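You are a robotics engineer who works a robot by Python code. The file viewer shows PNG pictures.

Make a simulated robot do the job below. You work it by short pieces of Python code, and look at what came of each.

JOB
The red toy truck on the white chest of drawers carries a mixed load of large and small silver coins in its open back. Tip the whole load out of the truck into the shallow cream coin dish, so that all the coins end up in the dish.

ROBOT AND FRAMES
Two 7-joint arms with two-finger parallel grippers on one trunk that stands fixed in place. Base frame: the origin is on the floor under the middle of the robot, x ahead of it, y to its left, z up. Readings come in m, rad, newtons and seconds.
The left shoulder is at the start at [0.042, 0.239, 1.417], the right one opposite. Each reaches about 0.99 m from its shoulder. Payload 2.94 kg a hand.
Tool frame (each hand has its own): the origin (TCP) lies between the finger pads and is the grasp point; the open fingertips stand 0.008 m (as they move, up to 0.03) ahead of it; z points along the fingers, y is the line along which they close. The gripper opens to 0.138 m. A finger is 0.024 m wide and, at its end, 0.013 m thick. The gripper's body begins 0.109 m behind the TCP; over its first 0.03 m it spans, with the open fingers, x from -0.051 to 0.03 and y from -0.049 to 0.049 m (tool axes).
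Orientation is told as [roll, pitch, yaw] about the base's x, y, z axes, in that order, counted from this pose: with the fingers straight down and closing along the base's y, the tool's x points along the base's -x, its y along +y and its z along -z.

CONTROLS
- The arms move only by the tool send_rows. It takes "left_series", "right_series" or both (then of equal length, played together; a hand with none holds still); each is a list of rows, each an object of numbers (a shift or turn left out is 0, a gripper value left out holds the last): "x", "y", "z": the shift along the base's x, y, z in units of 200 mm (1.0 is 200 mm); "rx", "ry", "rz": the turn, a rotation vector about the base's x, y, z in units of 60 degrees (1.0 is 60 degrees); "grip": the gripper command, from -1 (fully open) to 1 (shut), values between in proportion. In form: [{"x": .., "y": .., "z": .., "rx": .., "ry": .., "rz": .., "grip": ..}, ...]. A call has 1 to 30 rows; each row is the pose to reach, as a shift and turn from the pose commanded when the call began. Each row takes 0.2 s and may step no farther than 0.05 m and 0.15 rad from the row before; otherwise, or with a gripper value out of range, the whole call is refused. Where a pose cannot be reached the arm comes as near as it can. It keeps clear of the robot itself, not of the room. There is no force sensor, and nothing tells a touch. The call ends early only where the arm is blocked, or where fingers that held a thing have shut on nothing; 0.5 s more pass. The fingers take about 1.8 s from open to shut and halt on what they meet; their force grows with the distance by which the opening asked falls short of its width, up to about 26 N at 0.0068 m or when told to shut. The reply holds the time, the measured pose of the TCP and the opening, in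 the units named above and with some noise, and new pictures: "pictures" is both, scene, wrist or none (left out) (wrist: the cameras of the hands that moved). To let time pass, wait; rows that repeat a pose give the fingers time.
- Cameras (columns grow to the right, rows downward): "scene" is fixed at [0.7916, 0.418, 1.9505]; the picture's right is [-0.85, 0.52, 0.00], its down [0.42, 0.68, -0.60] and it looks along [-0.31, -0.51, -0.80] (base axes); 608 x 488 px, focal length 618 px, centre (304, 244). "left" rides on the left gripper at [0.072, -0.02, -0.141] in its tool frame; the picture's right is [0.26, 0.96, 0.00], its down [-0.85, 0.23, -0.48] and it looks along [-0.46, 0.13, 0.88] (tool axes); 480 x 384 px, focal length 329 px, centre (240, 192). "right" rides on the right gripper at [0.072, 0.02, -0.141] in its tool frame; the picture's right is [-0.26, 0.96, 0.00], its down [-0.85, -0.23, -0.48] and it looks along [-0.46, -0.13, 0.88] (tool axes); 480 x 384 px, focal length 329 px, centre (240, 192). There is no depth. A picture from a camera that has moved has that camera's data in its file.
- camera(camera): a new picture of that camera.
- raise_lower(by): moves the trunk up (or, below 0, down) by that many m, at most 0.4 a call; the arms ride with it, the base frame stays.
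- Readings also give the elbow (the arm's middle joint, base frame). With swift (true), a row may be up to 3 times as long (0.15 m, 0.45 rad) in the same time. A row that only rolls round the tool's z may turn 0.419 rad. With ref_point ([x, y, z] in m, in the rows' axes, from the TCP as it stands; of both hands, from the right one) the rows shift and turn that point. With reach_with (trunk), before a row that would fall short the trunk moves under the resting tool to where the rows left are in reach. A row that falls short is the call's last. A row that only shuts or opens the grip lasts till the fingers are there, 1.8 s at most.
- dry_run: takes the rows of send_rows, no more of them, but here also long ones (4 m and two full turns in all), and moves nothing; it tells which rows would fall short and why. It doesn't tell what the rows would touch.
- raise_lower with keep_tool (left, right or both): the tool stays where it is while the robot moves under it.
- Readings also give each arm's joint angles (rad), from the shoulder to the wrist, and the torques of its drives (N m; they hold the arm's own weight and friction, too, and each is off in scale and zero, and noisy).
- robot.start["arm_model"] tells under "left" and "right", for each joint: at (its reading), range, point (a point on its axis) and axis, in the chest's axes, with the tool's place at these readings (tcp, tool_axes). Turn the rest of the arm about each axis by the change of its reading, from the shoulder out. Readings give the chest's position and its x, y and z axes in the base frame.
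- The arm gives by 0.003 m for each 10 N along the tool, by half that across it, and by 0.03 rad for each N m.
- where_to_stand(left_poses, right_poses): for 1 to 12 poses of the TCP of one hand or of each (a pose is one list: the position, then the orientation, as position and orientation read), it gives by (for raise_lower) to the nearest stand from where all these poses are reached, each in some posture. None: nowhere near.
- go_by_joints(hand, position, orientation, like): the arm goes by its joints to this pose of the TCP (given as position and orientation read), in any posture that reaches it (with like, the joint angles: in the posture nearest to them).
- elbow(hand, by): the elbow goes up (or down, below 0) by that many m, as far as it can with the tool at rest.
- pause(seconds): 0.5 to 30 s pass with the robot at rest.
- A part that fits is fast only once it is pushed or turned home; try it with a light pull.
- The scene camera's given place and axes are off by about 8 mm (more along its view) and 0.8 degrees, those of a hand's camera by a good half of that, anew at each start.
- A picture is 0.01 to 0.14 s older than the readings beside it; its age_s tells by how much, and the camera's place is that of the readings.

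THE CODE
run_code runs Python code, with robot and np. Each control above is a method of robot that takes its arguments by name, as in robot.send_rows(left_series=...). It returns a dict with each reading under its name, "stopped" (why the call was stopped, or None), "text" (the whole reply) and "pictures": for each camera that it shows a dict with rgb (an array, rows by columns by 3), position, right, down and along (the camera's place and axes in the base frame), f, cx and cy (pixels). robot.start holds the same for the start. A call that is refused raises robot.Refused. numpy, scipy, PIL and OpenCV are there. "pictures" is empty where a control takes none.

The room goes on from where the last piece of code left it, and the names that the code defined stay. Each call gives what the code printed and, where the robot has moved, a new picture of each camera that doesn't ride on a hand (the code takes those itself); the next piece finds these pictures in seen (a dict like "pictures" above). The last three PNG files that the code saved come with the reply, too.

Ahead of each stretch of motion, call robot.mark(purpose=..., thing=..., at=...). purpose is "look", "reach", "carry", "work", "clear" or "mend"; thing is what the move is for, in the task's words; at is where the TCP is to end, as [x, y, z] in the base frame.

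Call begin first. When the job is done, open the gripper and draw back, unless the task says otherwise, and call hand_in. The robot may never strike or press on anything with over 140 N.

Request:
begin()

```text
The code runs in /workdir/runs/start0.
clock: 0.0
left_position: [0.3988, 0.1662, 1.5247]
left_orientation: [0.0, 0.0, 0.0]
left_finger_gap: 0.138
left_joint angles: [2.098, 1.168, -1.281, 1.583, -0.948, 1.974, -2.124]
left_joint torques: [13.69, 2.51, 9.1, -3.65, 1.65, 0.01, 0.12]
left_elbow: [0.2698, 0.4509, 1.6285]
right_position: [0.4737, -0.1918, 1.4562]
right_orientation: [0.001, 0.0, 0.0]
right_finger_gap: 0.1381
right_joint angles: [1.84, 1.129, -1.14, 1.518, -1.164, 1.969, -2.239]
right_joint torques: [28.25, 4.71, 8.43, -3.8, 0.81, 0.09, 0.31]
right_elbow: [0.3049, -0.4594, 1.5652]
trunk travel left (down, up): [-0.557, 0.177]
chest position: [0.0041, -0.0005, 1.3856]
chest axes: [[1.0, -0.0004, -0.009], [0.0004, 1.0, 0.0], [0.009, 0.0, 1.0]]
at 0 s; pictures: scene
```

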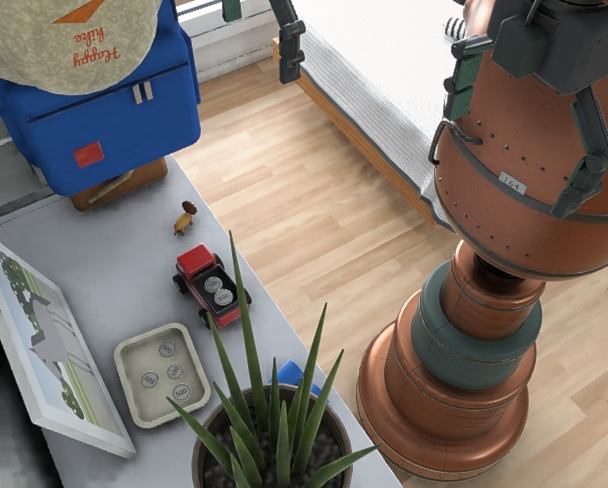

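```python
from PIL import Image
import json
print(robot.start.keys())
print(robot.start['text'])
print(robot.start['arm_model'])
pics={}
for c in ['scene','left','right']:
    r=robot.camera(camera=c)
    p=r['pictures'][c]
    pics[c]=p
    print(c,{k:v for k,v in p.items() if k!='rgb'})
im=Image.fromarray(pics['scene']['rgb']).crop((80,170,380,488)).resize((1200,1272),Image.LANCZOS); im.save('s.png')
Image.fromarray(pics['left']['rgb']).resize((960,768),Image.LANCZOS).save('l.png')
Image.fromarray(pics['right']['rgb']).resize((960,768),Image.LANCZOS).save('r.png')
```

```text
dict_keys(['stopped', 'text', 'clock', 'left_position', 'left_orientation', 'left_finger_gap', 'left_joint angles', 'left_joint torques', 'left_elbow', 'right_position', 'right_orientation', 'right_finger_gap', 'right_joint angles', 'right_joint torques', 'right_elbow', 'trunk travel left (down, up)', 'chest position', 'chest axes', 'pictures', 'arm_model'])
clock: 0.0
left_position: [0.3988, 0.1662, 1.5247]
left_orientation: [0.0, 0.0, 0.0]
left_finger_gap: 0.138
left_joint angles: [2.098, 1.168, -1.281, 1.583, -0.948, 1.974, -2.124]
left_joint torques: [13.69, 2.51, 9.1, -3.65, 1.65, 0.01, 0.12]
left_elbow: [0.2698, 0.4509, 1.6285]
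right_position: [0.4737, -0.1918, 1.4562]
right_orientation: [0.001, 0.0, 0.0]
right_finger_gap: 0.1381
right_joint angles: [1.84, 1.129, -1.14, 1.518, -1.164, 1.969, -2.239]
right_joint torques: [28.25, 4.71, 8.43, -3.8, 0.81, 0.09, 0.31]
right_elbow: [0.3049, -0.4594, 1.5652]
trunk travel left (down, up): [-0.557, 0.177]
chest position: [0.0041, -0.0005, 1.3856]
chest axes: [[1.0, -0.0004, -0.009], [0.0004, 1.0, 0.0], [0.009, 0.0, 1.0]]
{'left': {'at': [2.09789, 1.1671, -1.28055, 1.58284, -0.94754, 1.97362, -2.12424], 'range': [[-1.15192, 2.96706], [-0.40143, 2.56563], [-2.56563, 2.56563], [0.03491, 2.51327], [-2.86234, 2.86234], [-2.00713, 2.00713], [-3.00197, 3.00197]], 'point': [[0.0196, 0.175, 0.0001], [0.0385, 0.2392, 0.0315], [0.1013, 0.3102, 0.0918], [0.2633, 0.4514, 0.2451], [0.3343, 0.3847, 0.3063], [0.3916, 0.1665, 0.3993], [0.3921, 0.1664, 0.3443]], 'axis': [[0.0001, -0.9553, -0.2955], [-0.5032, -0.2554, 0.8256], [-0.5591, -0.6322, -0.5364], [0.6707, 0.0354, -0.7409], [-0.4806, 0.7816, -0.3977], [0.8502, 0.5264, 0.007], [-0.0092, 0.0016, 1.0]], 'slides': [False, False, False, False, False, False, False], 'tcp': [0.394, 0.1661, 0.1423], 'tool_axes': [[-1.0, -0.0009, -0.0092], [-0.0009, 1.0, -0.0016], [0.0092, -0.0016, -1.0]]}, 'right': {'at': [1.83993, 1.12836, -1.1397, 1.51774, -1.16396, 1.96891, -2.23891], 'range': [[-1.15192, 2.96706], [-0.40143, 2.56563], [-2.56563, 2.56563], [0.03491, 2.51327], [-2.86234, 2.86234], [-2.00713, 2.00713], [-3.00197, 3.00197]], 'point': [[0.0196, -0.1749, 0.0001], [0.0407, -0.2407, 0.0266], [0.1138, -0.3138, 0.0703], [0.3015, -0.4603, 0.1843], [0.3841, -0.4023, 0.2396], [0.4661, -0.1918, 0.3317], [0.4666, -0.1917, 0.2767]], 'axis': [[-0.0001, -0.9553, 0.2955], [0.2662, -0.2849, -0.9209], [0.6516, -0.6508, 0.3897], [-0.5387,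 -0.0353, 0.8418], [0.5679, 0.7229, 0.3937], [-0.7848, 0.6198, -0.006], [0.0088, 0.0014, -1.0]], 'slides': [False, False, False, False, False, False, False], 'tcp': [0.4684, -0.1914, 0.0747], 'tool_axes': [[-1.0, 0.0003, -0.0088], [0.0003, 1.0, 0.0014], [0.0088, 0.0014, -1.0]]}}
scene {'position': array([0.7916, 0.418 , 1.9505]), 'right': array([-0.8537,  0.5208,  0.    ]), 'down': array([ 0.4172,  0.6839, -0.5985]), 'along': array([-0.3117, -0.5109, -0.8011]), 'f': 618.4, 'cx': 304.0, 'cy': 244.0, 'age_s': 0.12}
left {'position': array([0.3275, 0.146 , 1.6657]), 'right': array([-0.2616,  0.9651, -0.0014]), 'down': array([0.8485, 0.2307, 0.4762]), 'along': array([ 0.46  ,  0.1234, -0.8793]), 'f': 328.8, 'cx': 240.0, 'cy': 192.0, 'age_s': 0.123}
right {'position': array([ 0.3989, -0.1719,  1.5964]), 'right': array([2.637e-01, 9.646e-01, 6.000e-04]), 'down': array([ 0.8488, -0.2323,  0.4748]), 'along': array([ 0.4582, -0.1247, -0.8801]), 'f': 328.8, 'cx': 240.0, 'cy': 192.0, 'age_s': 0.107}
at 0 s; pictures: s.png, l.png, r.png
```

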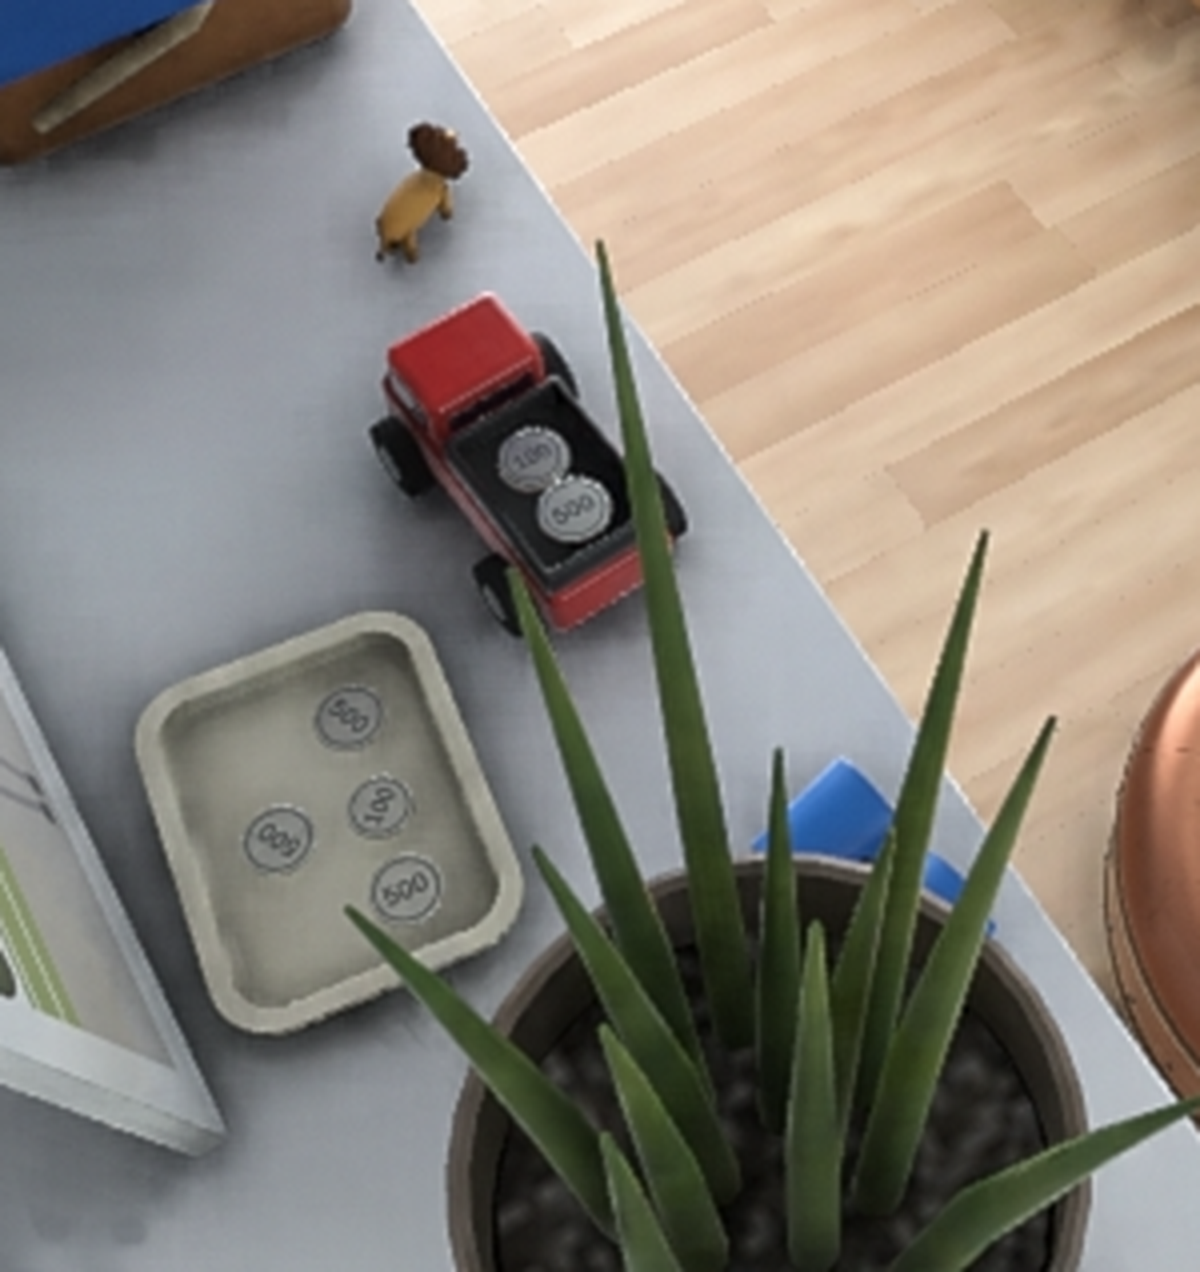

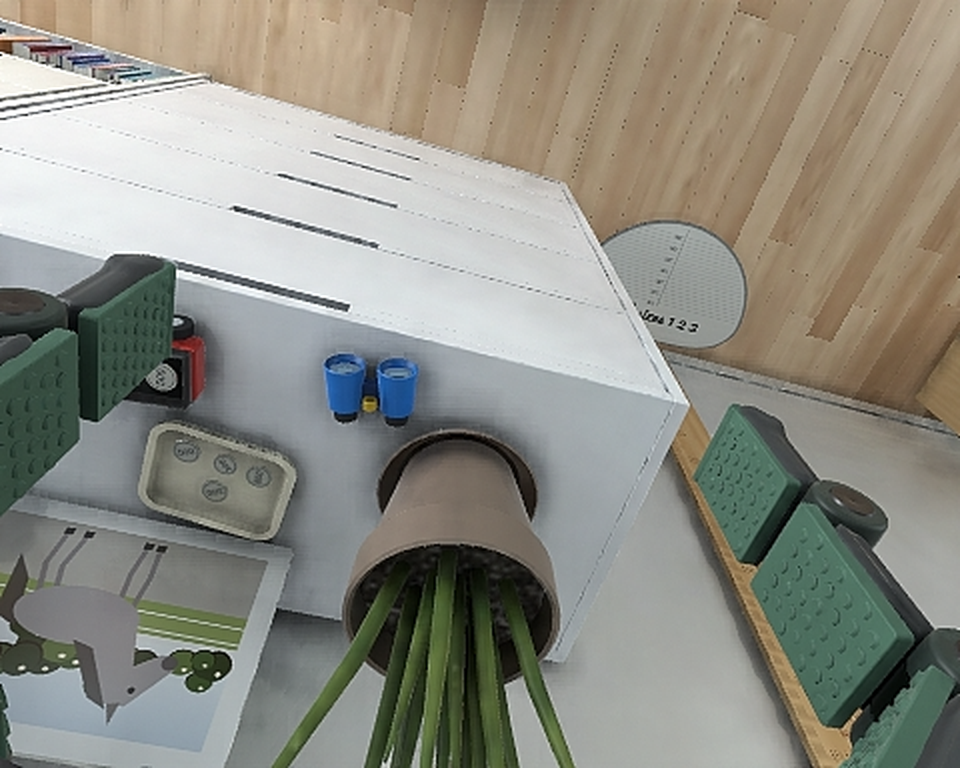

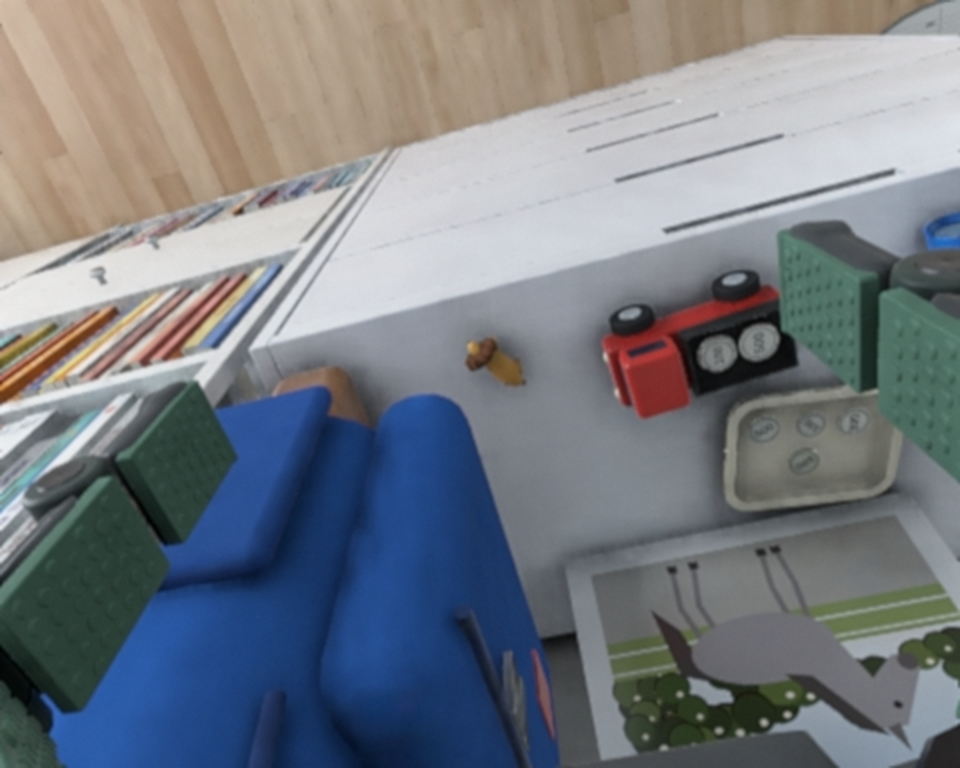

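```python
def ray(p,u,v):
    d=np.array(p['along'])+(u-p['cx'])/p['f']*np.array(p['right'])+(v-p['cy'])/p['f']*np.array(p['down'])
    return np.array(p['position']),d/np.linalg.norm(d)
def tri(obs):
    A=np.zeros((3,3));b=np.zeros(3);R=[]
    for p,u,v in obs:
        o,d=ray(p,u,v);M=np.eye(3)-np.outer(d,d);A+=M;b+=M@o;R.append((o,M))
    X=np.linalg.solve(A,b)
    return X.round(4),[round(float(np.linalg.norm(M@(X-o))),4) for o,M in R]
def onz(p,u,v,z):
    o,d=ray(p,u,v);return (o+d*(z-o[2])/d[2]).round(4)
def proj(p,X):
    d=np.array(X)-p['position'];z=d@p['along']
    return np.array([p['cx']+p['f']*(d@p['right'])/z,p['cy']+p['f']*(d@p['down'])/z])
S0,L0,R0=pics['scene'],pics['left'],pics['right']
sc=lambda u,v:(S0,80+u/4,170+v/4)
lc=lambda u,v:(L0,u/2,v/2)
rc=lambda u,v:(R0,u/2,v/2)
for s,r,l in zip([(348,717),(381,805),(405,887),(278,838)],[(765,429),(811,425),(853,420),(804,461)],[(186,450),(225,465),(259,476),(214,491)]):
    print('coin',tri([sc(*s),rc(*r),lc(*l)]),tri([rc(*r),lc(*l)]))
print('tc1',tri([sc(533,459),rc(716,353)]))
print('tc2',tri([sc(574,509),rc(759,343),lc(160,377)]))
print('lion',tri([sc(438,150),rc(482,353)]))
def crop(p,box,k,name):
    im=Image.fromarray(p['rgb']).crop(box); im=im.resize((im.width*k,im.height*k),Image.BICUBIC); im.save(name)
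crop(R0,(280,110,480,270),6,'r.png')
crop(S0,(160,230,270,340),10,'s.png')
crop(L0,(40,140,180,280),7,'l.png')
```

```text
coin (array([ 0.74  , -0.0299,  1.1479]), [0.0074, 0.0083, 0.0016]) (array([ 0.7285, -0.0277,  1.1581]), [0.0028, 0.0028])
coin (array([0.7453, 0.0071, 1.149 ]), [0.0059, 0.0075, 0.0017]) (array([0.7363, 0.0083, 1.1567]), [0.0035, 0.0035])
coin (array([0.7502, 0.0396, 1.1485]), [0.0067, 0.0082, 0.0016]) (array([0.7406, 0.0405, 1.1565]), [0.0037, 0.0037])
coin (array([ 7.8050e-01, -2.0000e-04,  1.1485e+00]), [0.0064, 0.0081, 0.002]) (array([7.6890e-01, 1.1000e-03, 1.1581e+00]), [0.0034, 0.0034])
tc1 (array([ 0.6409, -0.0702,  1.1836]), [0.0083, 0.0083])
tc2 (array([ 0.6389, -0.0417,  1.1881]), [0.0073, 0.0084, 0.0011])
lion (array([ 0.6045, -0.231 ,  1.1717]), [0.0101, 0.0101])
at 0 s; pictures: r.png, s.png, l.png
```

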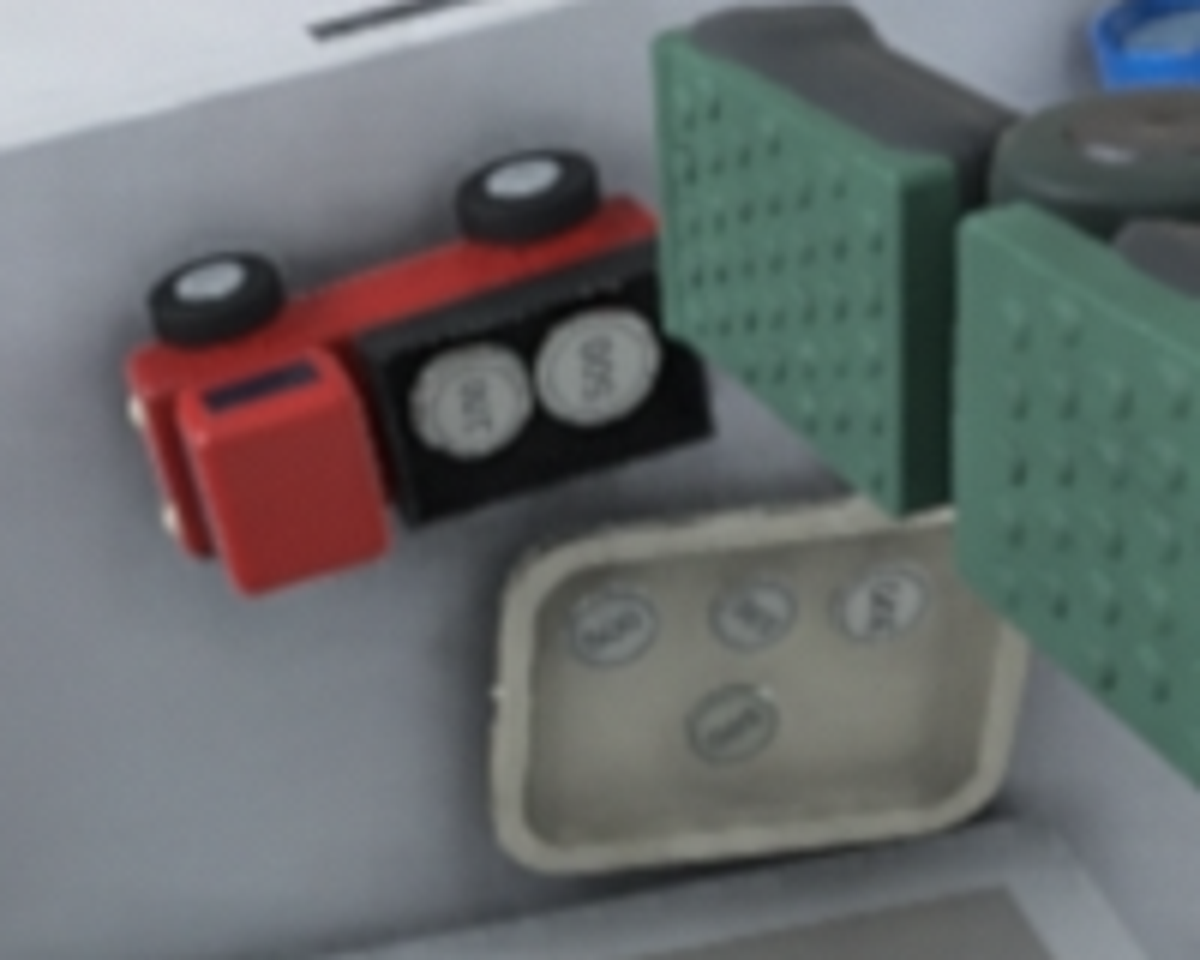

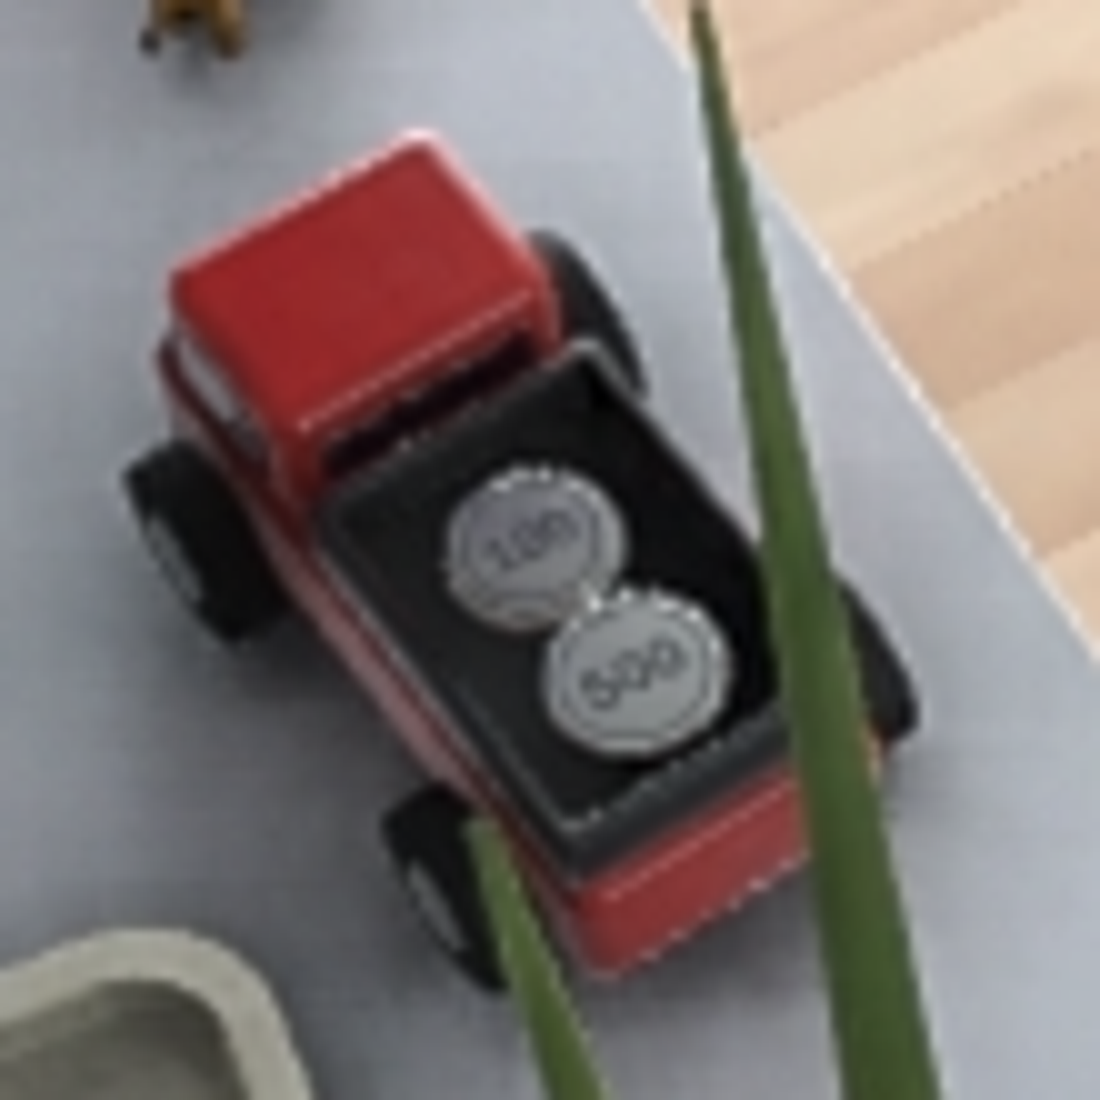

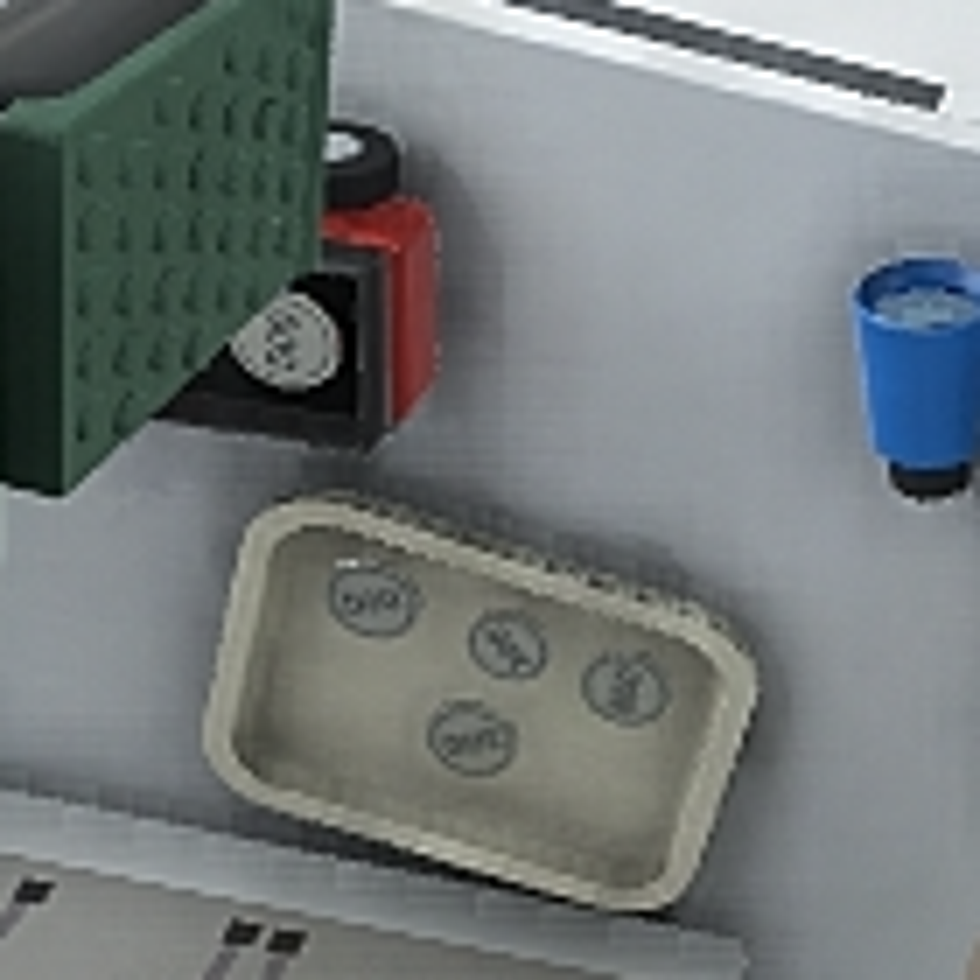

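```python
def avg(c,n=8):
    ps=[robot.camera(camera=c)['pictures'][c] for _ in range(n)]
    p=dict(ps[0]); p['rgb']=np.mean([q['rgb'].astype(float) for q in ps],0).round().astype(np.uint8)
    for k in ['position','right','down','along']: p[k]=np.mean([q[k] for q in ps],0)
    return p
S0,L0,R0=avg('scene'),avg('left'),avg('right')
from PIL import ImageDraw
def gcrop(p,box,k,name,gamma=1.0,step=20,pts=None,lines=None):
    a=(255*(p['rgb']/255.)**gamma).astype(np.uint8)
    im=Image.fromarray(a).crop(box); im=im.resize((int(im.width*k),int(im.height*k)),Image.BICUBIC)
    d=ImageDraw.Draw(im)
    if step:
        for u in range((box[0]//step+1)*step,box[2],step):
            x=(u-box[0])*k; d.line([(x,0),(x,8)],fill='yellow'); d.text((x+2,8),str(u),fill='yellow')
        for v in range((box[1]//step+1)*step,box[3],step):
            y=(v-box[1])*k; d.line([(0,y),(8,y)],fill='yellow'); d.text((10,y-4),str(v),fill='yellow')
    T=lambda X:tuple((proj(p,X)-np.array(box[:2]))*k)
    for X in (pts or []):
        x,y=T(X); d.ellipse([x-3,y-3,x+3,y+3],outline='cyan')
    for Lx in (lines or []):
        d.line([T(X) for X in Lx],fill='cyan')
    im.save(name)
gcrop(S0,(0,0,608,488),2,'s.png',0.8,0)
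gcrop(R0,(0,0,480,384),3,'r.png',0.8,0)
gcrop(L0,(0,0,480,384),3,'l.png',0.8,0)
```

```text
at 0 s; pictures: s.png, r.png, l.png
```

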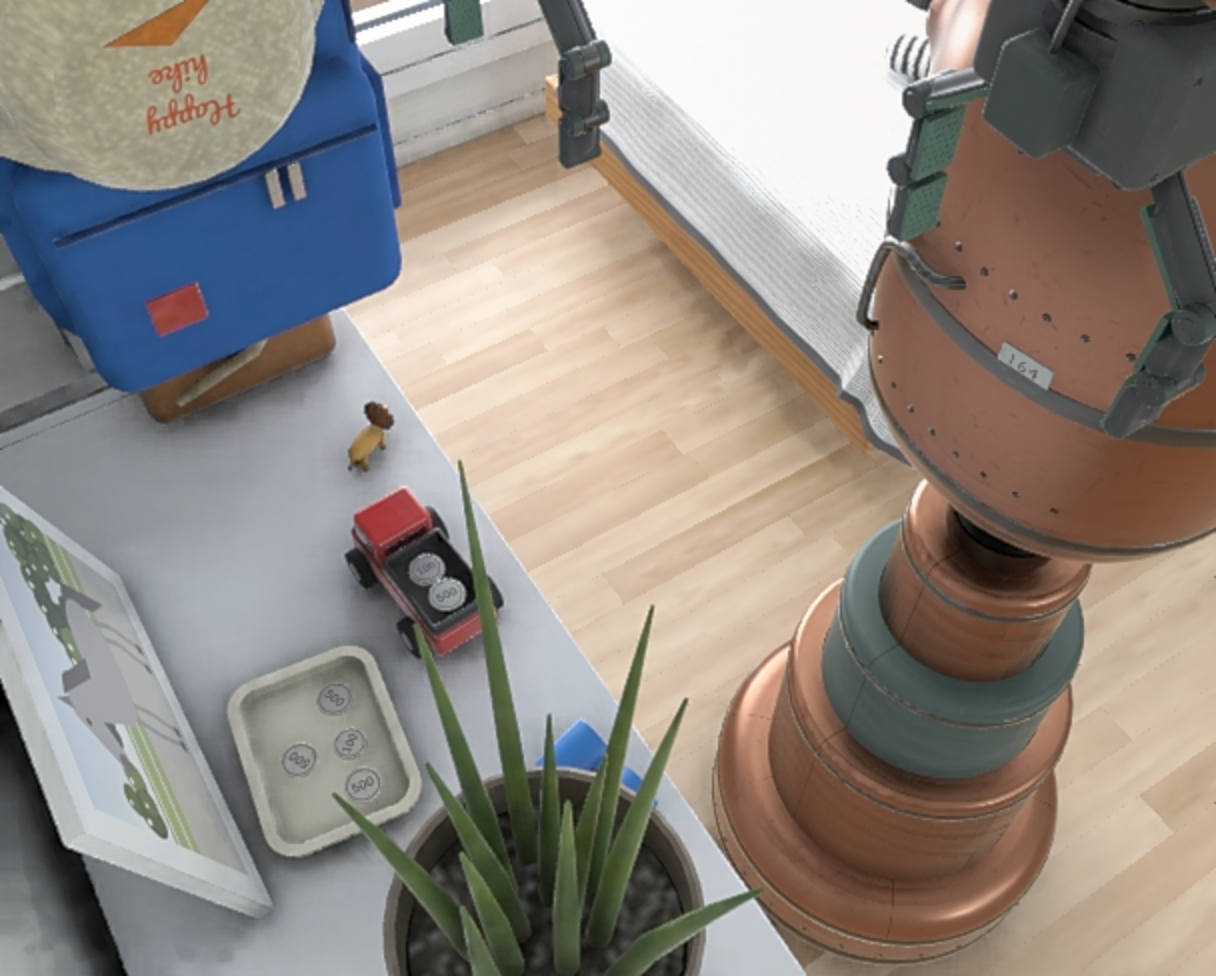

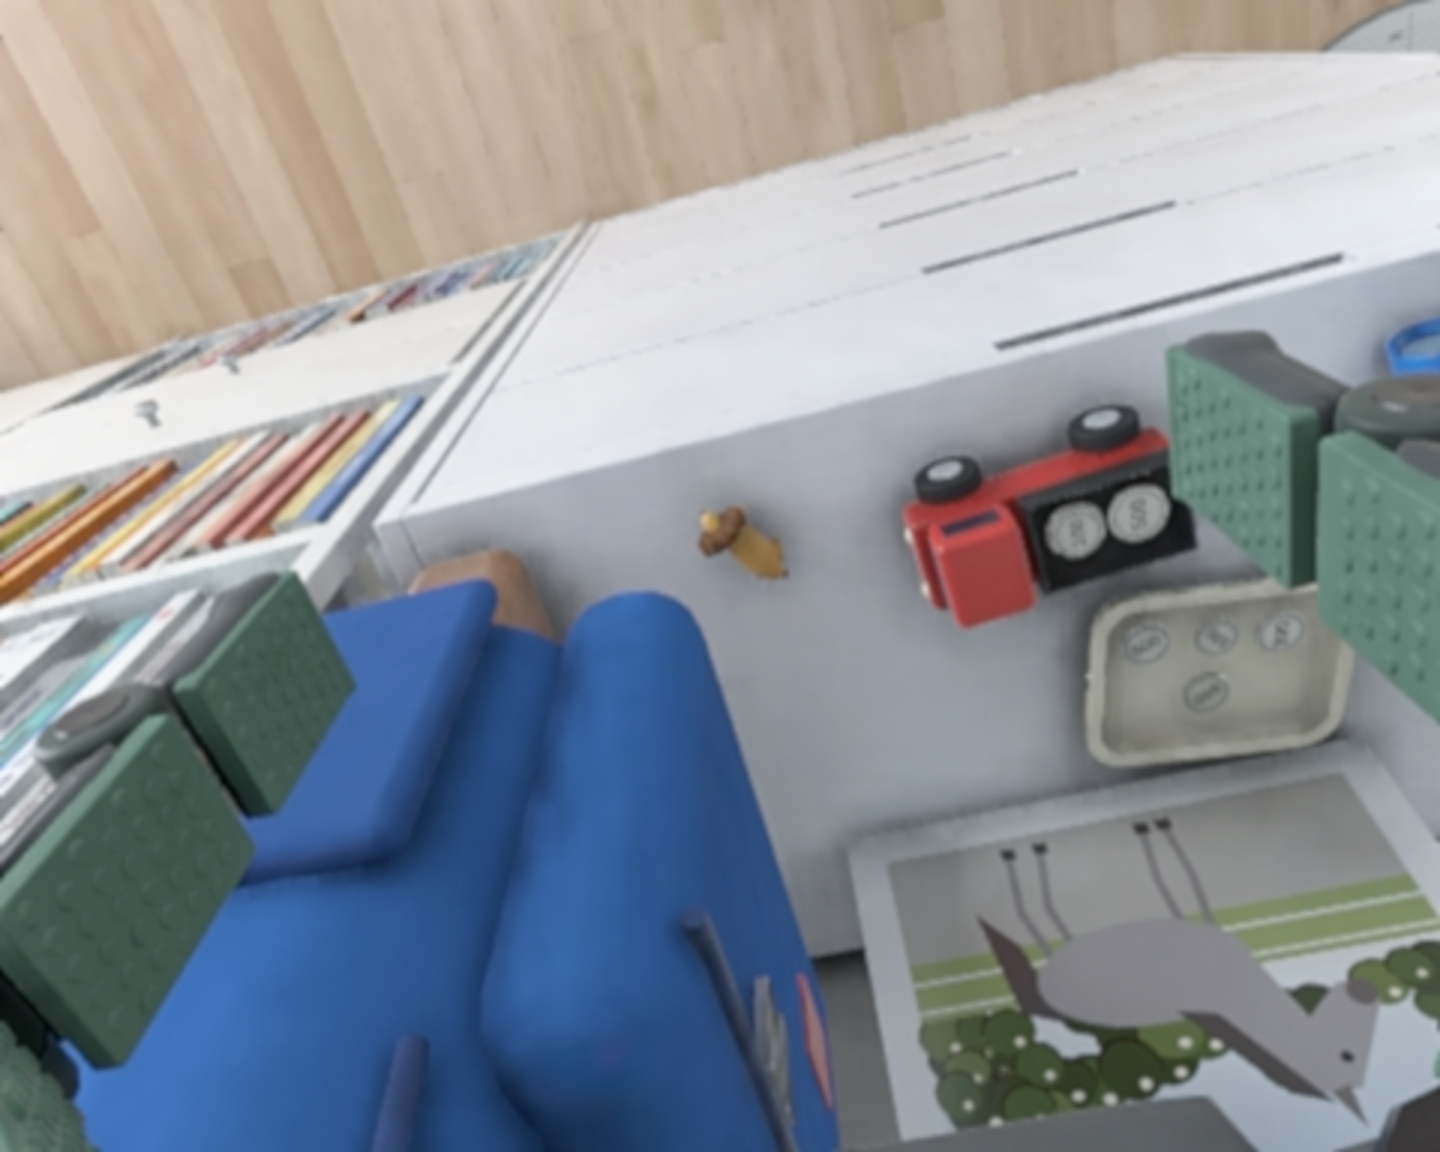

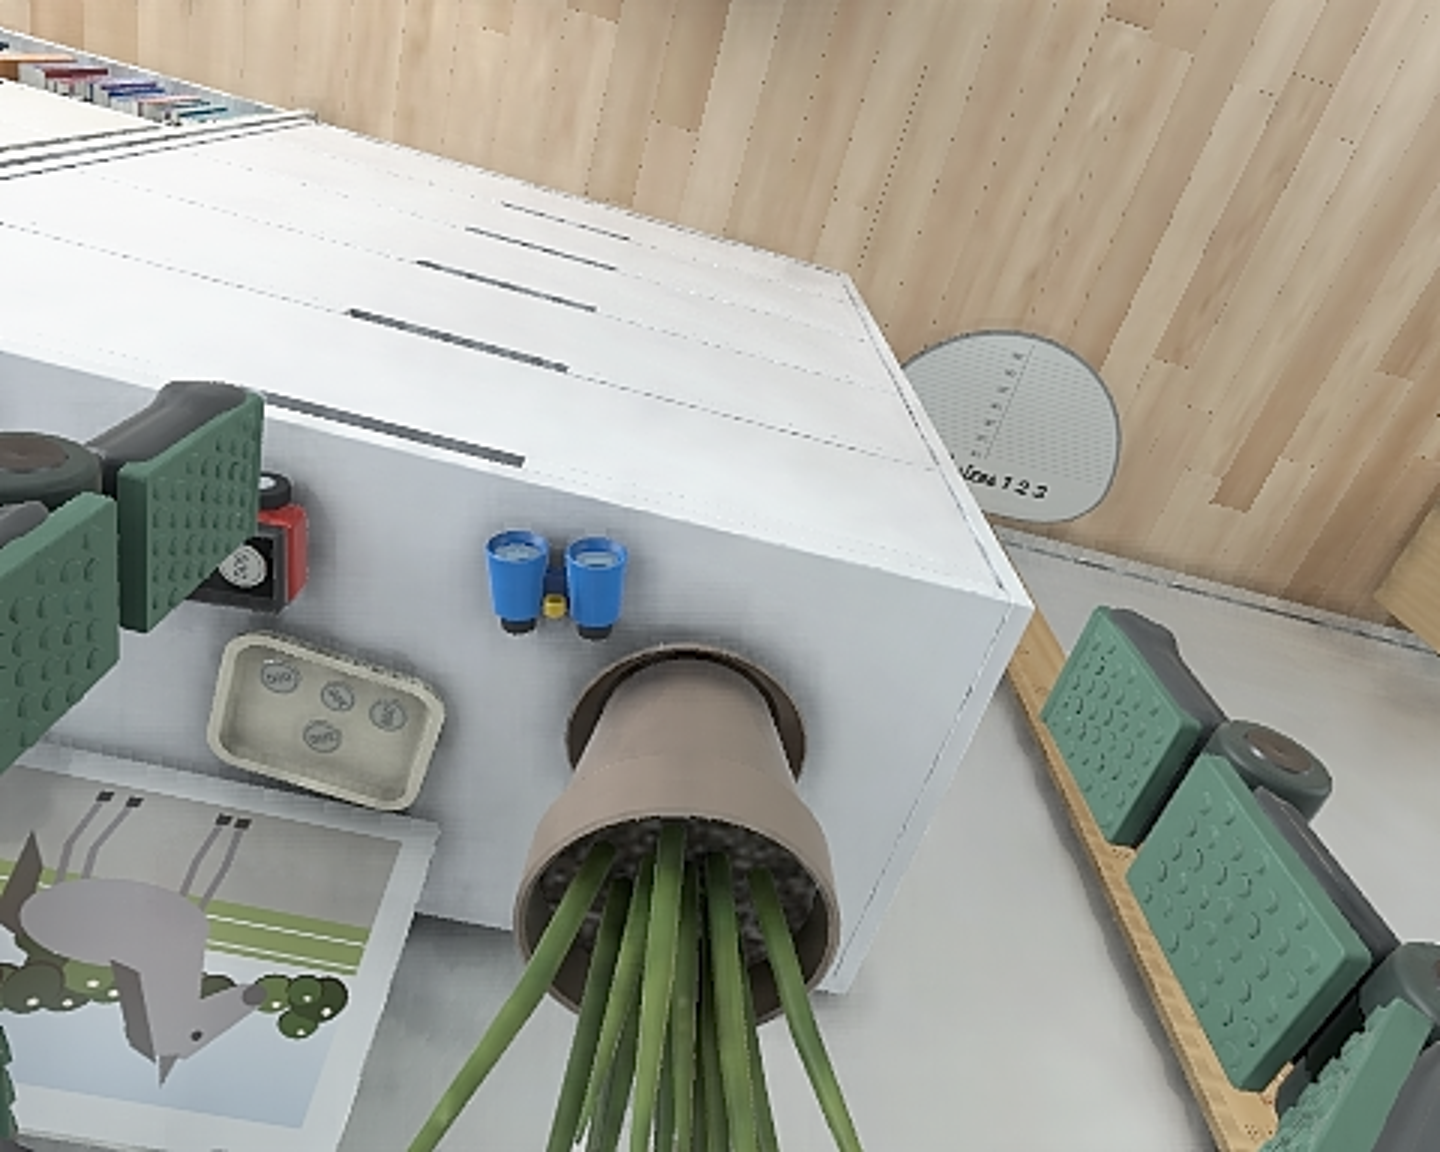

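```python
from scipy.spatial.transform import Rotation as Rot
from scipy.optimize import least_squares
np.set_printoptions(suppress=True,precision=4,linewidth=160)
views={'S':(S0,'scene'),'R':(R0,'right'),'L':(L0,'left')}
r3=lambda u,v:('R',u/3,v/3); l3=lambda u,v:('L',u/3,v/3); s2=lambda u,v:('S',u/2,v/2); s4=lambda u,v:('S',80+u/4,170+v/4)
s10=lambda u,v:('S',160+u/10,230+v/10); r6=lambda u,v:('R',280+u/6,110+v/6); l7=lambda u,v:('L',40+u/7,140+v/7)
C={
'h1r':[r3(1342,257),l3(523,461)],'h2l':[r3(923,270),l3(349,313)],'h2r':[r3(1174,204),l3(567,369)],
'h3l':[r3(880,226),l3(417,262)],'h3r':[r3(1077,172),l3(595,309)],'h4l':[r3(851,196),l3(467,228)],'h4r':[r3(1012,152),l3(616,269)],
'hf1':[r3(1008,855),l3(104,796)],'hf2':[r3(1040,848),l3(134,802)],'hf3':[r3(1141,828),l3(223,820)],'hf4':[r3(1163,824),l3(242,824)],
'eye':[r3(1347,1056),l3(196,1036)],'ear':[r3(1366,1122),l3(163,1085),s2(58,697)],'tail':[r3(978,915),l3(33,830),s2(61,584)],
'frBR':[r3(1366,746),l3(438,823),s2(272,905)],'frBL':[r3(849,851),s2(120,575)],
'c1':[s4(348,717),r6(614,627),l7(374,602)],'c2':[s4(381,805),r6(753,614),l7(507,645)],'c3':[s4(405,887),r6(880,603),l7(625,689)],'c4':[s4(278,838),r6(732,723),l7(472,738)],
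'tc1':[s10(535,548),r6(478,402)],'tc2':[s10(635,672),r6(598,367),l7(285,342)],
'cabFN':[s10(425,135),r6(192,432)],'cabFF':[s10(172,278),r6(243,592)],'cabRF':[s10(290,428),r6(388,548)],
'bedFF':[s10(325,510),r6(410,527)],'bedRF':[s10(565,833),r6(715,432),l7(365,450)],'bedFN':[s10(585,343),r6(372,350)],
'lion':[s4(438,150),r3(722,531)],
'patch':[s2(178,309),r3(815,1040)],
}
def adj(p,d):
    M=np.array([p['right'],p['down'],p['along']]).T
    q=dict(p); q['position']=p['position']+M@d[:3]; M2=M@Rot.from_rotvec(d[3:6]).as_matrix()
    q['right'],q['down'],q['along']=M2.T
    return q
known=[('S',580/2,163/2,np.array([0.4737,-0.1918+0.0755,1.4562-0.008]))]
def BA(C,views,verbose=True):
    names=list(C); cams=['scene','right','left']
    X0=np.array([tri([(views[k][0],u,v) for k,u,v in C[n]])[0] for n in names])
    def unpack(x):
        D={c:x[6*i:6*i+6] for i,c in enumerate(cams)}
        return D,{k:adj(p,D[c]) for k,(p,c) in views.items()},x[18:].reshape(-1,3)
    def res(x):
        D,V,X=unpack(x); r=[]
        for n,Xi in zip(names,X):
            for k,u,v in C[n]: r+=list((proj(V[k],Xi)-[u,v])/0.6)
        for k,u,v,Xk in known: r+=list((proj(V[k],Xk)-[u,v])/2.0)
        r+=list(D['scene']/np.array([.005,.005,.009,.009,.009,.009]))
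        for c in cams[1:]: r+=list(D[c]/np.array([.003,.003,.005,.006,.006,.006]))
        return np.array(r)
    s=least_squares(res,np.r_[np.zeros(18),X0.ravel()],loss='soft_l1')
    D,V,X=unpack(s.x)
    if verbose:
        for c in cams: print(c,D[c])
        for n,Xi in zip(names,X): print(n,Xi,[round(float(np.linalg.norm(proj(V[k],Xi)-[u,v])),1) for k,u,v in C[n]])
    return D,V,dict(zip(names,X))
D,V,P=BA(C,views)
print(proj(V['S'],known[0][3])*2)
```

```text
scene [-0.0003 -0.0015  0.0042 -0.0073  0.0113  0.0119]
right [ 0.0001  0.0066  0.0061  0.0015 -0.     -0.0007]
left [ 0.003  -0.0023 -0.0003  0.0009 -0.0006 -0.0026]
h1r [0.5719 0.0902 1.1056] [0.0, 0.0]
h2l [ 0.5716 -0.0773  0.9148] [0.4, 0.4]
h2r [0.574  0.0897 0.9079] [0.1, 0.1]
h3l [ 0.5723 -0.0788  0.7211] [0.0, 0.0]
h3r [0.5748 0.089  0.7096] [0.2, 0.3]
h4l [ 0.5747 -0.0794  0.5139] [0.1, 0.1]
h4r [0.5785 0.0897 0.4977] [0.1, 0.1]
hf1 [ 0.8404 -0.1227  1.176 ] [0.2, 0.2]
hf2 [ 0.8409 -0.1044  1.1753] [0.1, 0.1]
hf3 [ 0.8407 -0.0483  1.1756] [0.0, 0.0]
hf4 [ 0.841  -0.0362  1.1755] [0.0, 0.0]
eye [ 0.8711 -0.0061  1.3039] [0.2, 0.3]
ear [ 0.879  -0.0112  1.3289] [0.2, 0.5, 0.5]
tail [ 0.848  -0.1489  1.2077] [0.6, 0.8, 22.4]
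frBR [0.8346 0.0851 1.1509] [1.4, 1.7, 0.2]
frBL [ 0.8333 -0.2095  1.1514] [2.2, 0.8]
c1 [ 0.7387 -0.0283  1.1481] [0.2, 0.3, 0.1]
c2 [0.7436 0.008  1.1478] [0.3, 0.2, 0.2]
c3 [0.7495 0.0404 1.148 ] [0.1, 0.2, 0.2]
c4 [0.7787 0.0009 1.148 ] [0.2, 0.2, 0.1]
tc1 [ 0.64   -0.0666  1.1857] [0.0, 0.0]
tc2 [ 0.6379 -0.0396  1.1867] [0.1, 0.1, 0.2]
cabFN [ 0.6228 -0.1325  1.1993] [0.1, 0.1]
cabFF [ 0.6665 -0.128   1.2006] [0.1, 0.1]
cabRF [ 0.6635 -0.0942  1.201 ] [0.0, 0.0]
bedFF [ 0.6646 -0.0861  1.1911] [0.8, 0.7]
bedRF [ 0.659  -0.0174  1.1926] [0.5, 0.7, 0.2]
bedFN [ 0.6178 -0.0901  1.192 ] [0.5, 0.4]
lion [ 0.6021 -0.2262  1.1749] [0.2, 0.2]
patch [ 0.7194 -0.2238  1.3615] [0.1, 0.1]
[579.6379 164.0376]
at 0 s; pictures: none, as the robot has not moved
```

```python
R_def=np.diag([-1.,1,-1])
def Rtool(o): return Rot.from_euler('xyz',o).as_matrix()@R_def
def onplane(p,u,v,n,c):
    o,d=ray(p,u,v); n=np.array(n,float); return o+d*(c-n@o)/(n@d)
tcp=np.array(robot.start['right_position']); Rt=Rtool(robot.start['right_orientation'])
for cam,nm in ((R0,'raw'),(V['R'],'adj')):
    print(nm)
    for (u,v),sg in [((1168,348),1),((1172,497),1),((1289,587),1),((1291,417),1),((293,572),-1),((355,685),-1),((272,812),-1),((195,688),-1),((1320,440),1),((1320,615),1),((165,715),-1),((253,848),-1)]:
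        X=onplane(cam,u/3,v/3,Rt[:,1],Rt[:,1]@tcp+sg*0.069); print((u,v),Rt.T@(X-tcp))
tl=np.array(robot.start['left_position'])
print('left')
for (u,v),sg in [((263,398),-1),((258,530),-1),((147,632),-1),((147,470),-1),((1100,607),1),((1042,718),1),((1110,843),1),((1183,730),1)]:
    X=onplane(V['L'],u/3,v/3,Rt[:,1],Rt[:,1]@tl+sg*0.069); print((u,v),Rt.T@(X-tl))
T=lambda *obs: tri([(V[k],u,v) for k,u,v in obs])
print('zip',T(s2(375,128),r3(695,922)),T(s2(352,40),r3(412,1045)))
print('wheel hubs',[onz(V['R'],*r6(u,v)[1:],1.158) for u,v in [(210,280),(522,178)]],[onz(V['S'],*s10(u,v)[1:],1.158) for u,v in [(172,555),(430,905)]])
print('chassis top',[onz(V['R'],*r6(u,v)[1:],1.178) for u,v in [(135,390),(195,560),(655,235)]],[onz(V['S'],*s10(u,v)[1:],1.178) for u,v in [(155,360),(580,912),(870,735)]],[onz(V['L'],*l7(u,v)[1:],1.178) for u,v in [(400,250),(400,425)]])
print('chassis bottom',T(s10(605,978),l7(437,375)))
print('dish rim',T(s4(143,712),r6(520,862),l7(215,778)),T(s4(245,1028),r6(988,810),l7(680,905)),T(s4(408,617),r6(525,552),l7(265,508)))
print('edge',[onz(V['S'],u/2,v/2,1.143) for u,v in [(345,310),(805,972)]],[onz(V['R'],u/3,v/3,1.143) for u,v in [(378,520),(1430,250)]],onz(V['L'],1033/3,606/3,1.143))
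print('bino',[onz(V['L'],u/3,v/3,1.16) for u,v in [(487,550),(628,550),(500,625),(610,630)]])
print('saucer',[onz(V['L'],u/3,v/3,1.16) for u,v in [(567,740),(805,740),(690,645)]])
for z in (1.30,1.33,1.36):
    print('pot',z,[onz(V['L'],u/3,v/3,z) for u,v in [(515,915),(840,925),(680,812)]],[onz(V['S'],u/2,v/2,z) for u,v in [(385,930),(545,767),(705,920)]])
gcrop(R0,(290,120,410,220),10,'r.png',0.7,10)
gcrop(S0,(160,230,270,340),10,'s.png',0.55,10)
```

```text
raw
(1168, 348) [ 0.0237  0.069  -0.0078]
(1172, 497) [ 0.0001  0.069  -0.006 ]
(1289, 587) [ 0.0039  0.069  -0.0402]
(1291, 417) [ 0.0254  0.069  -0.0406]
(293, 572) [ 0.0189 -0.069   0.0046]
(355, 685) [-0.0048 -0.069   0.0048]
(272, 812) [-0.0031 -0.069  -0.03  ]
(195, 688) [ 0.0194 -0.069  -0.0297]
(1320, 440) [ 0.025   0.069  -0.0463]
(1320, 615) [ 0.0042  0.069  -0.0469]
(165, 715) [ 0.0203 -0.069  -0.0369]
(253, 848) [-0.0034 -0.069  -0.037 ]
adj
(1168, 348) [0.0133 0.069  0.0002]
(1172, 497) [-0.0113  0.069   0.0021]
(1289, 587) [-0.0074  0.069  -0.0336]
(1291, 417) [ 0.015  0.069 -0.034]
(293, 572) [ 0.0119 -0.069   0.0034]
(355, 685) [-0.0112 -0.069   0.0037]
(272, 812) [-0.0096 -0.069  -0.0303]
(195, 688) [ 0.0123 -0.069  -0.03  ]
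(1320, 440) [ 0.0146  0.069  -0.04  ]
(1320, 615) [-0.0072  0.069  -0.0406]
(165, 715) [ 0.0132 -0.069  -0.0371]
(253, 848) [-0.0099 -0.069  -0.0372]
left
(263, 398) [ 0.0143 -0.069  -0.0055]
(258, 530) [-0.0077 -0.069  -0.0047]
(147, 632) [-0.0056 -0.069  -0.0376]
(147, 470) [ 0.0164 -0.069  -0.0374]
(1100, 607) [0.0075 0.069  0.0099]
(1042, 718) [-0.0172  0.069   0.0097]
(1110, 843) [-0.0154  0.069  -0.0249]
(1183, 730) [ 0.0077  0.069  -0.0256]
zip (array([ 0.5639, -0.2219,  1.4441]), [0.0005, 0.0005]) (array([ 0.5503, -0.2725,  1.4741]), [0.0002, 0.0002])
wheel hubs [array([ 0.6067, -0.1176,  1.158 ]), array([ 0.6005, -0.044 ,  1.158 ])] [array([ 0.6814, -0.1122,  1.158 ]), array([ 0.6757, -0.0374,  1.158 ])]
chassis top [array([ 0.6202, -0.1414,  1.178 ]), array([ 0.6694, -0.1354,  1.178 ]), array([ 0.613 , -0.0223,  1.178 ])] [array([ 0.6713, -0.1318,  1.178 ]), array([ 0.6612, -0.0136,  1.178 ]), array([ 0.6123, -0.0171,  1.178 ])] [array([ 0.6118, -0.0179,  1.178 ]), array([ 0.6601, -0.0149,  1.178 ])]
chassis bottom (array([ 0.6592, -0.015 ,  1.1543]), [0.0002, 0.0002])
dish rim (array([ 0.7999, -0.0624,  1.1608]), [0.0006, 0.0002, 0.0004]) (array([0.8153, 0.0638, 1.1594]), [0.0018, 0.0016, 0.003]) (array([ 0.7046, -0.0511,  1.1577]), [0.0025, 0.0021, 0.0038])
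edge [array([ 0.5661, -0.3805,  1.143 ]), array([0.5689, 0.2996, 1.143 ])] [array([ 0.5652, -0.3956,  1.143 ]), array([0.5664, 0.1073, 1.143 ])] [0.5666 0.4109 1.143 ]
bino [array([0.6074, 0.0853, 1.16  ]), array([0.586 , 0.1634, 1.16  ]), array([0.6554, 0.1006, 1.16  ]), array([0.6413, 0.1648, 1.16  ])]
saucer [array([0.7293, 0.1558, 1.16  ]), array([0.6888, 0.3025, 1.16  ]), array([0.6389, 0.2138, 1.16  ])]
pot 1.3 [array([0.7354, 0.1496, 1.3   ]), array([0.6975, 0.3137, 1.3   ]), array([0.6453, 0.2148, 1.3   ])] [array([0.7821, 0.1899, 1.3   ]), array([0.6669, 0.1569, 1.3   ]), array([0.6398, 0.2738, 1.3   ])]
pot 1.33 [array([0.7016, 0.1495, 1.33  ]), array([0.6668, 0.3001, 1.33  ]), array([0.619 , 0.2093, 1.33  ])] [array([0.7824, 0.2003, 1.33  ]), array([0.6726, 0.1689, 1.33  ]), array([0.6467, 0.2803, 1.33  ])]
pot 1.36 [array([0.6679, 0.1494, 1.36  ]), array([0.6362, 0.2865, 1.36  ]), array([0.5926, 0.2038, 1.36  ])] [array([0.7828, 0.2107, 1.36  ]), array([0.6783, 0.1808, 1.36  ]), array([0.6537, 0.2868, 1.36  ])]
at 0 s; pictures: r.png, s.png
```

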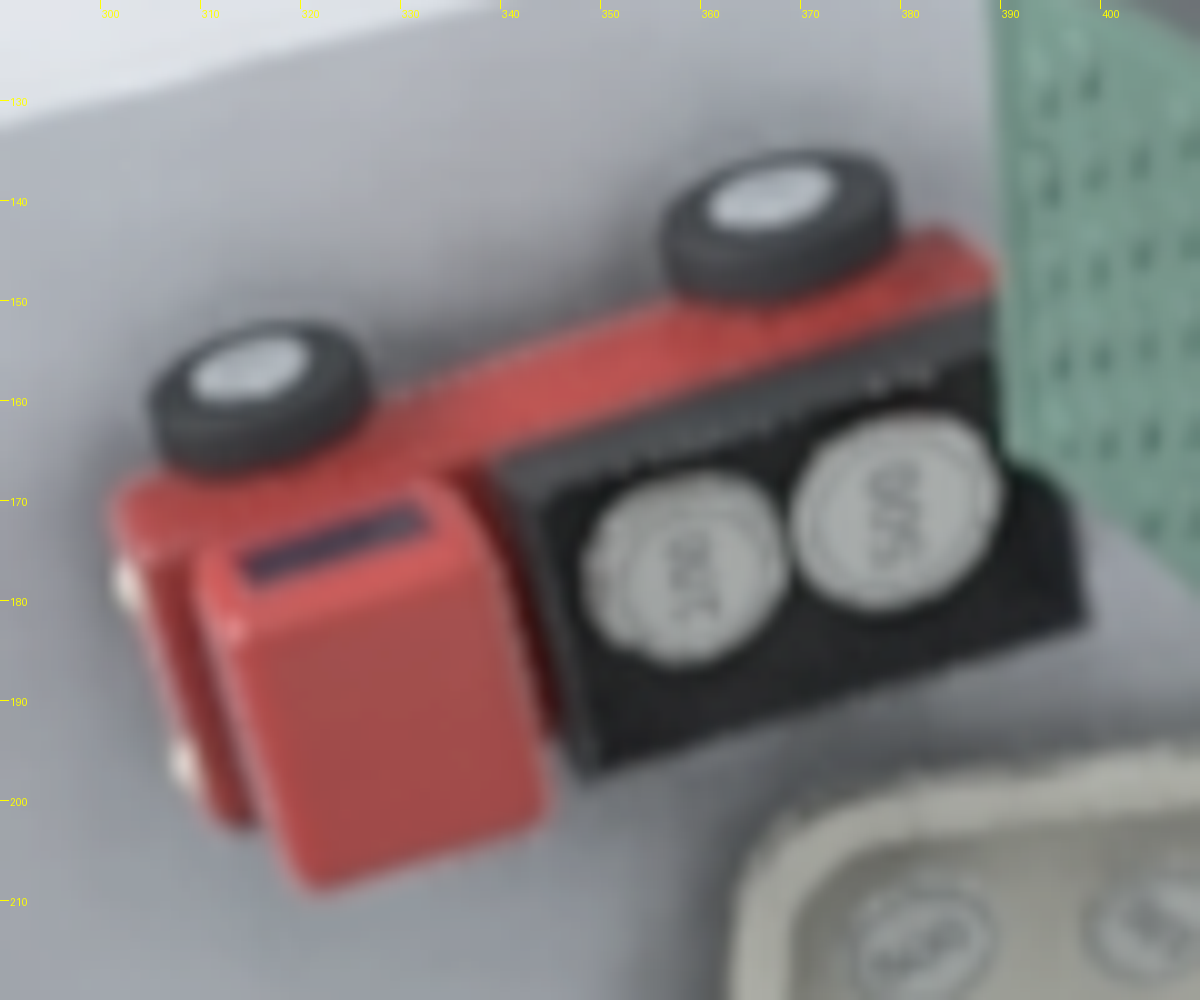

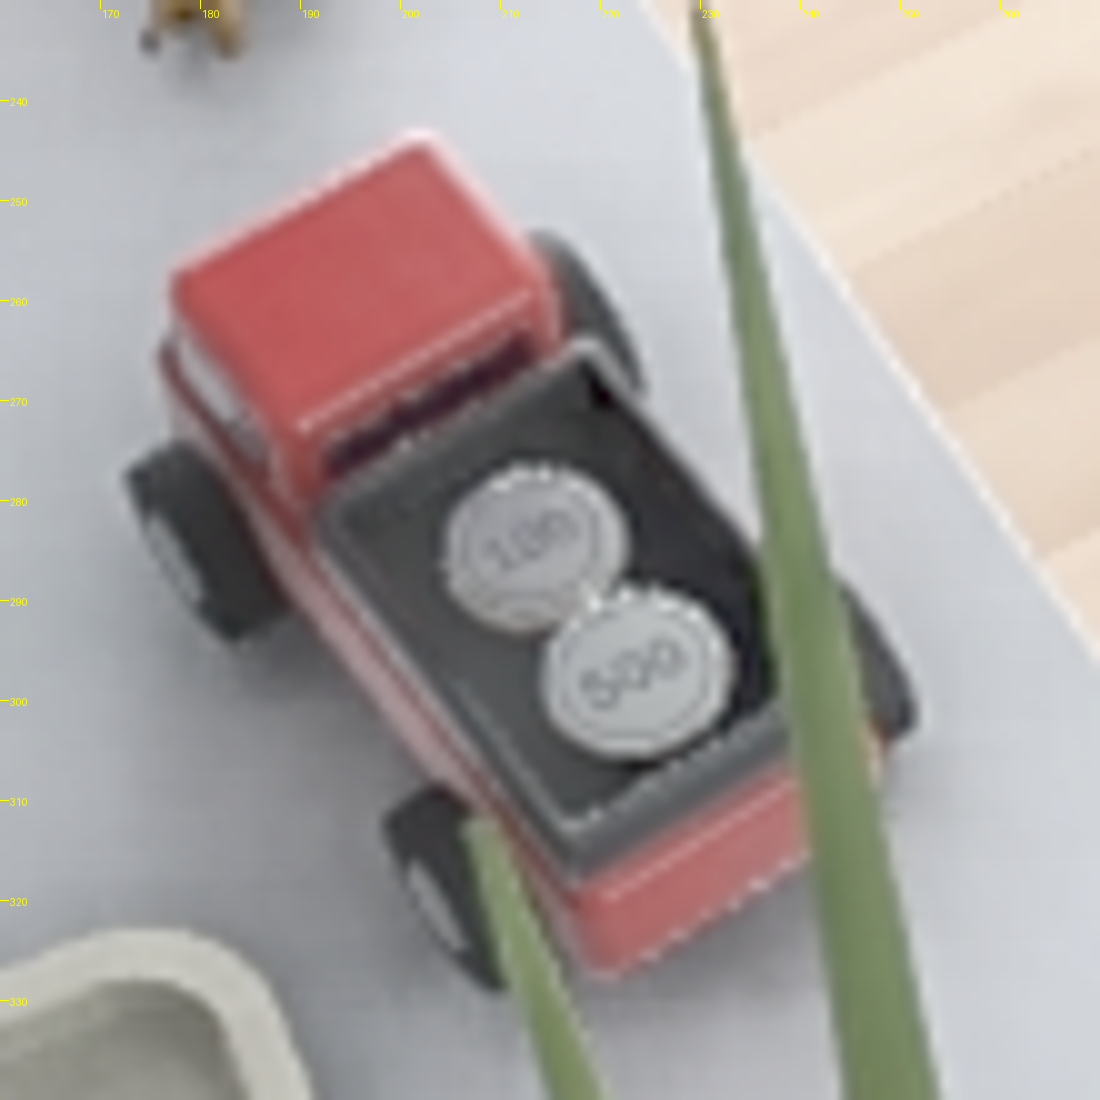

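```python
gcrop(L0,(0,115,110,235),9,'l1.png',0.7,10)
gcrop(L0,(335,190,455,310),9,'l2.png',0.7,10)
gcrop(S0,(430,0,608,230),5,'s.png',0.6,10)
```

```text
at 0 s; pictures: l1.png, l2.png, s.png
```

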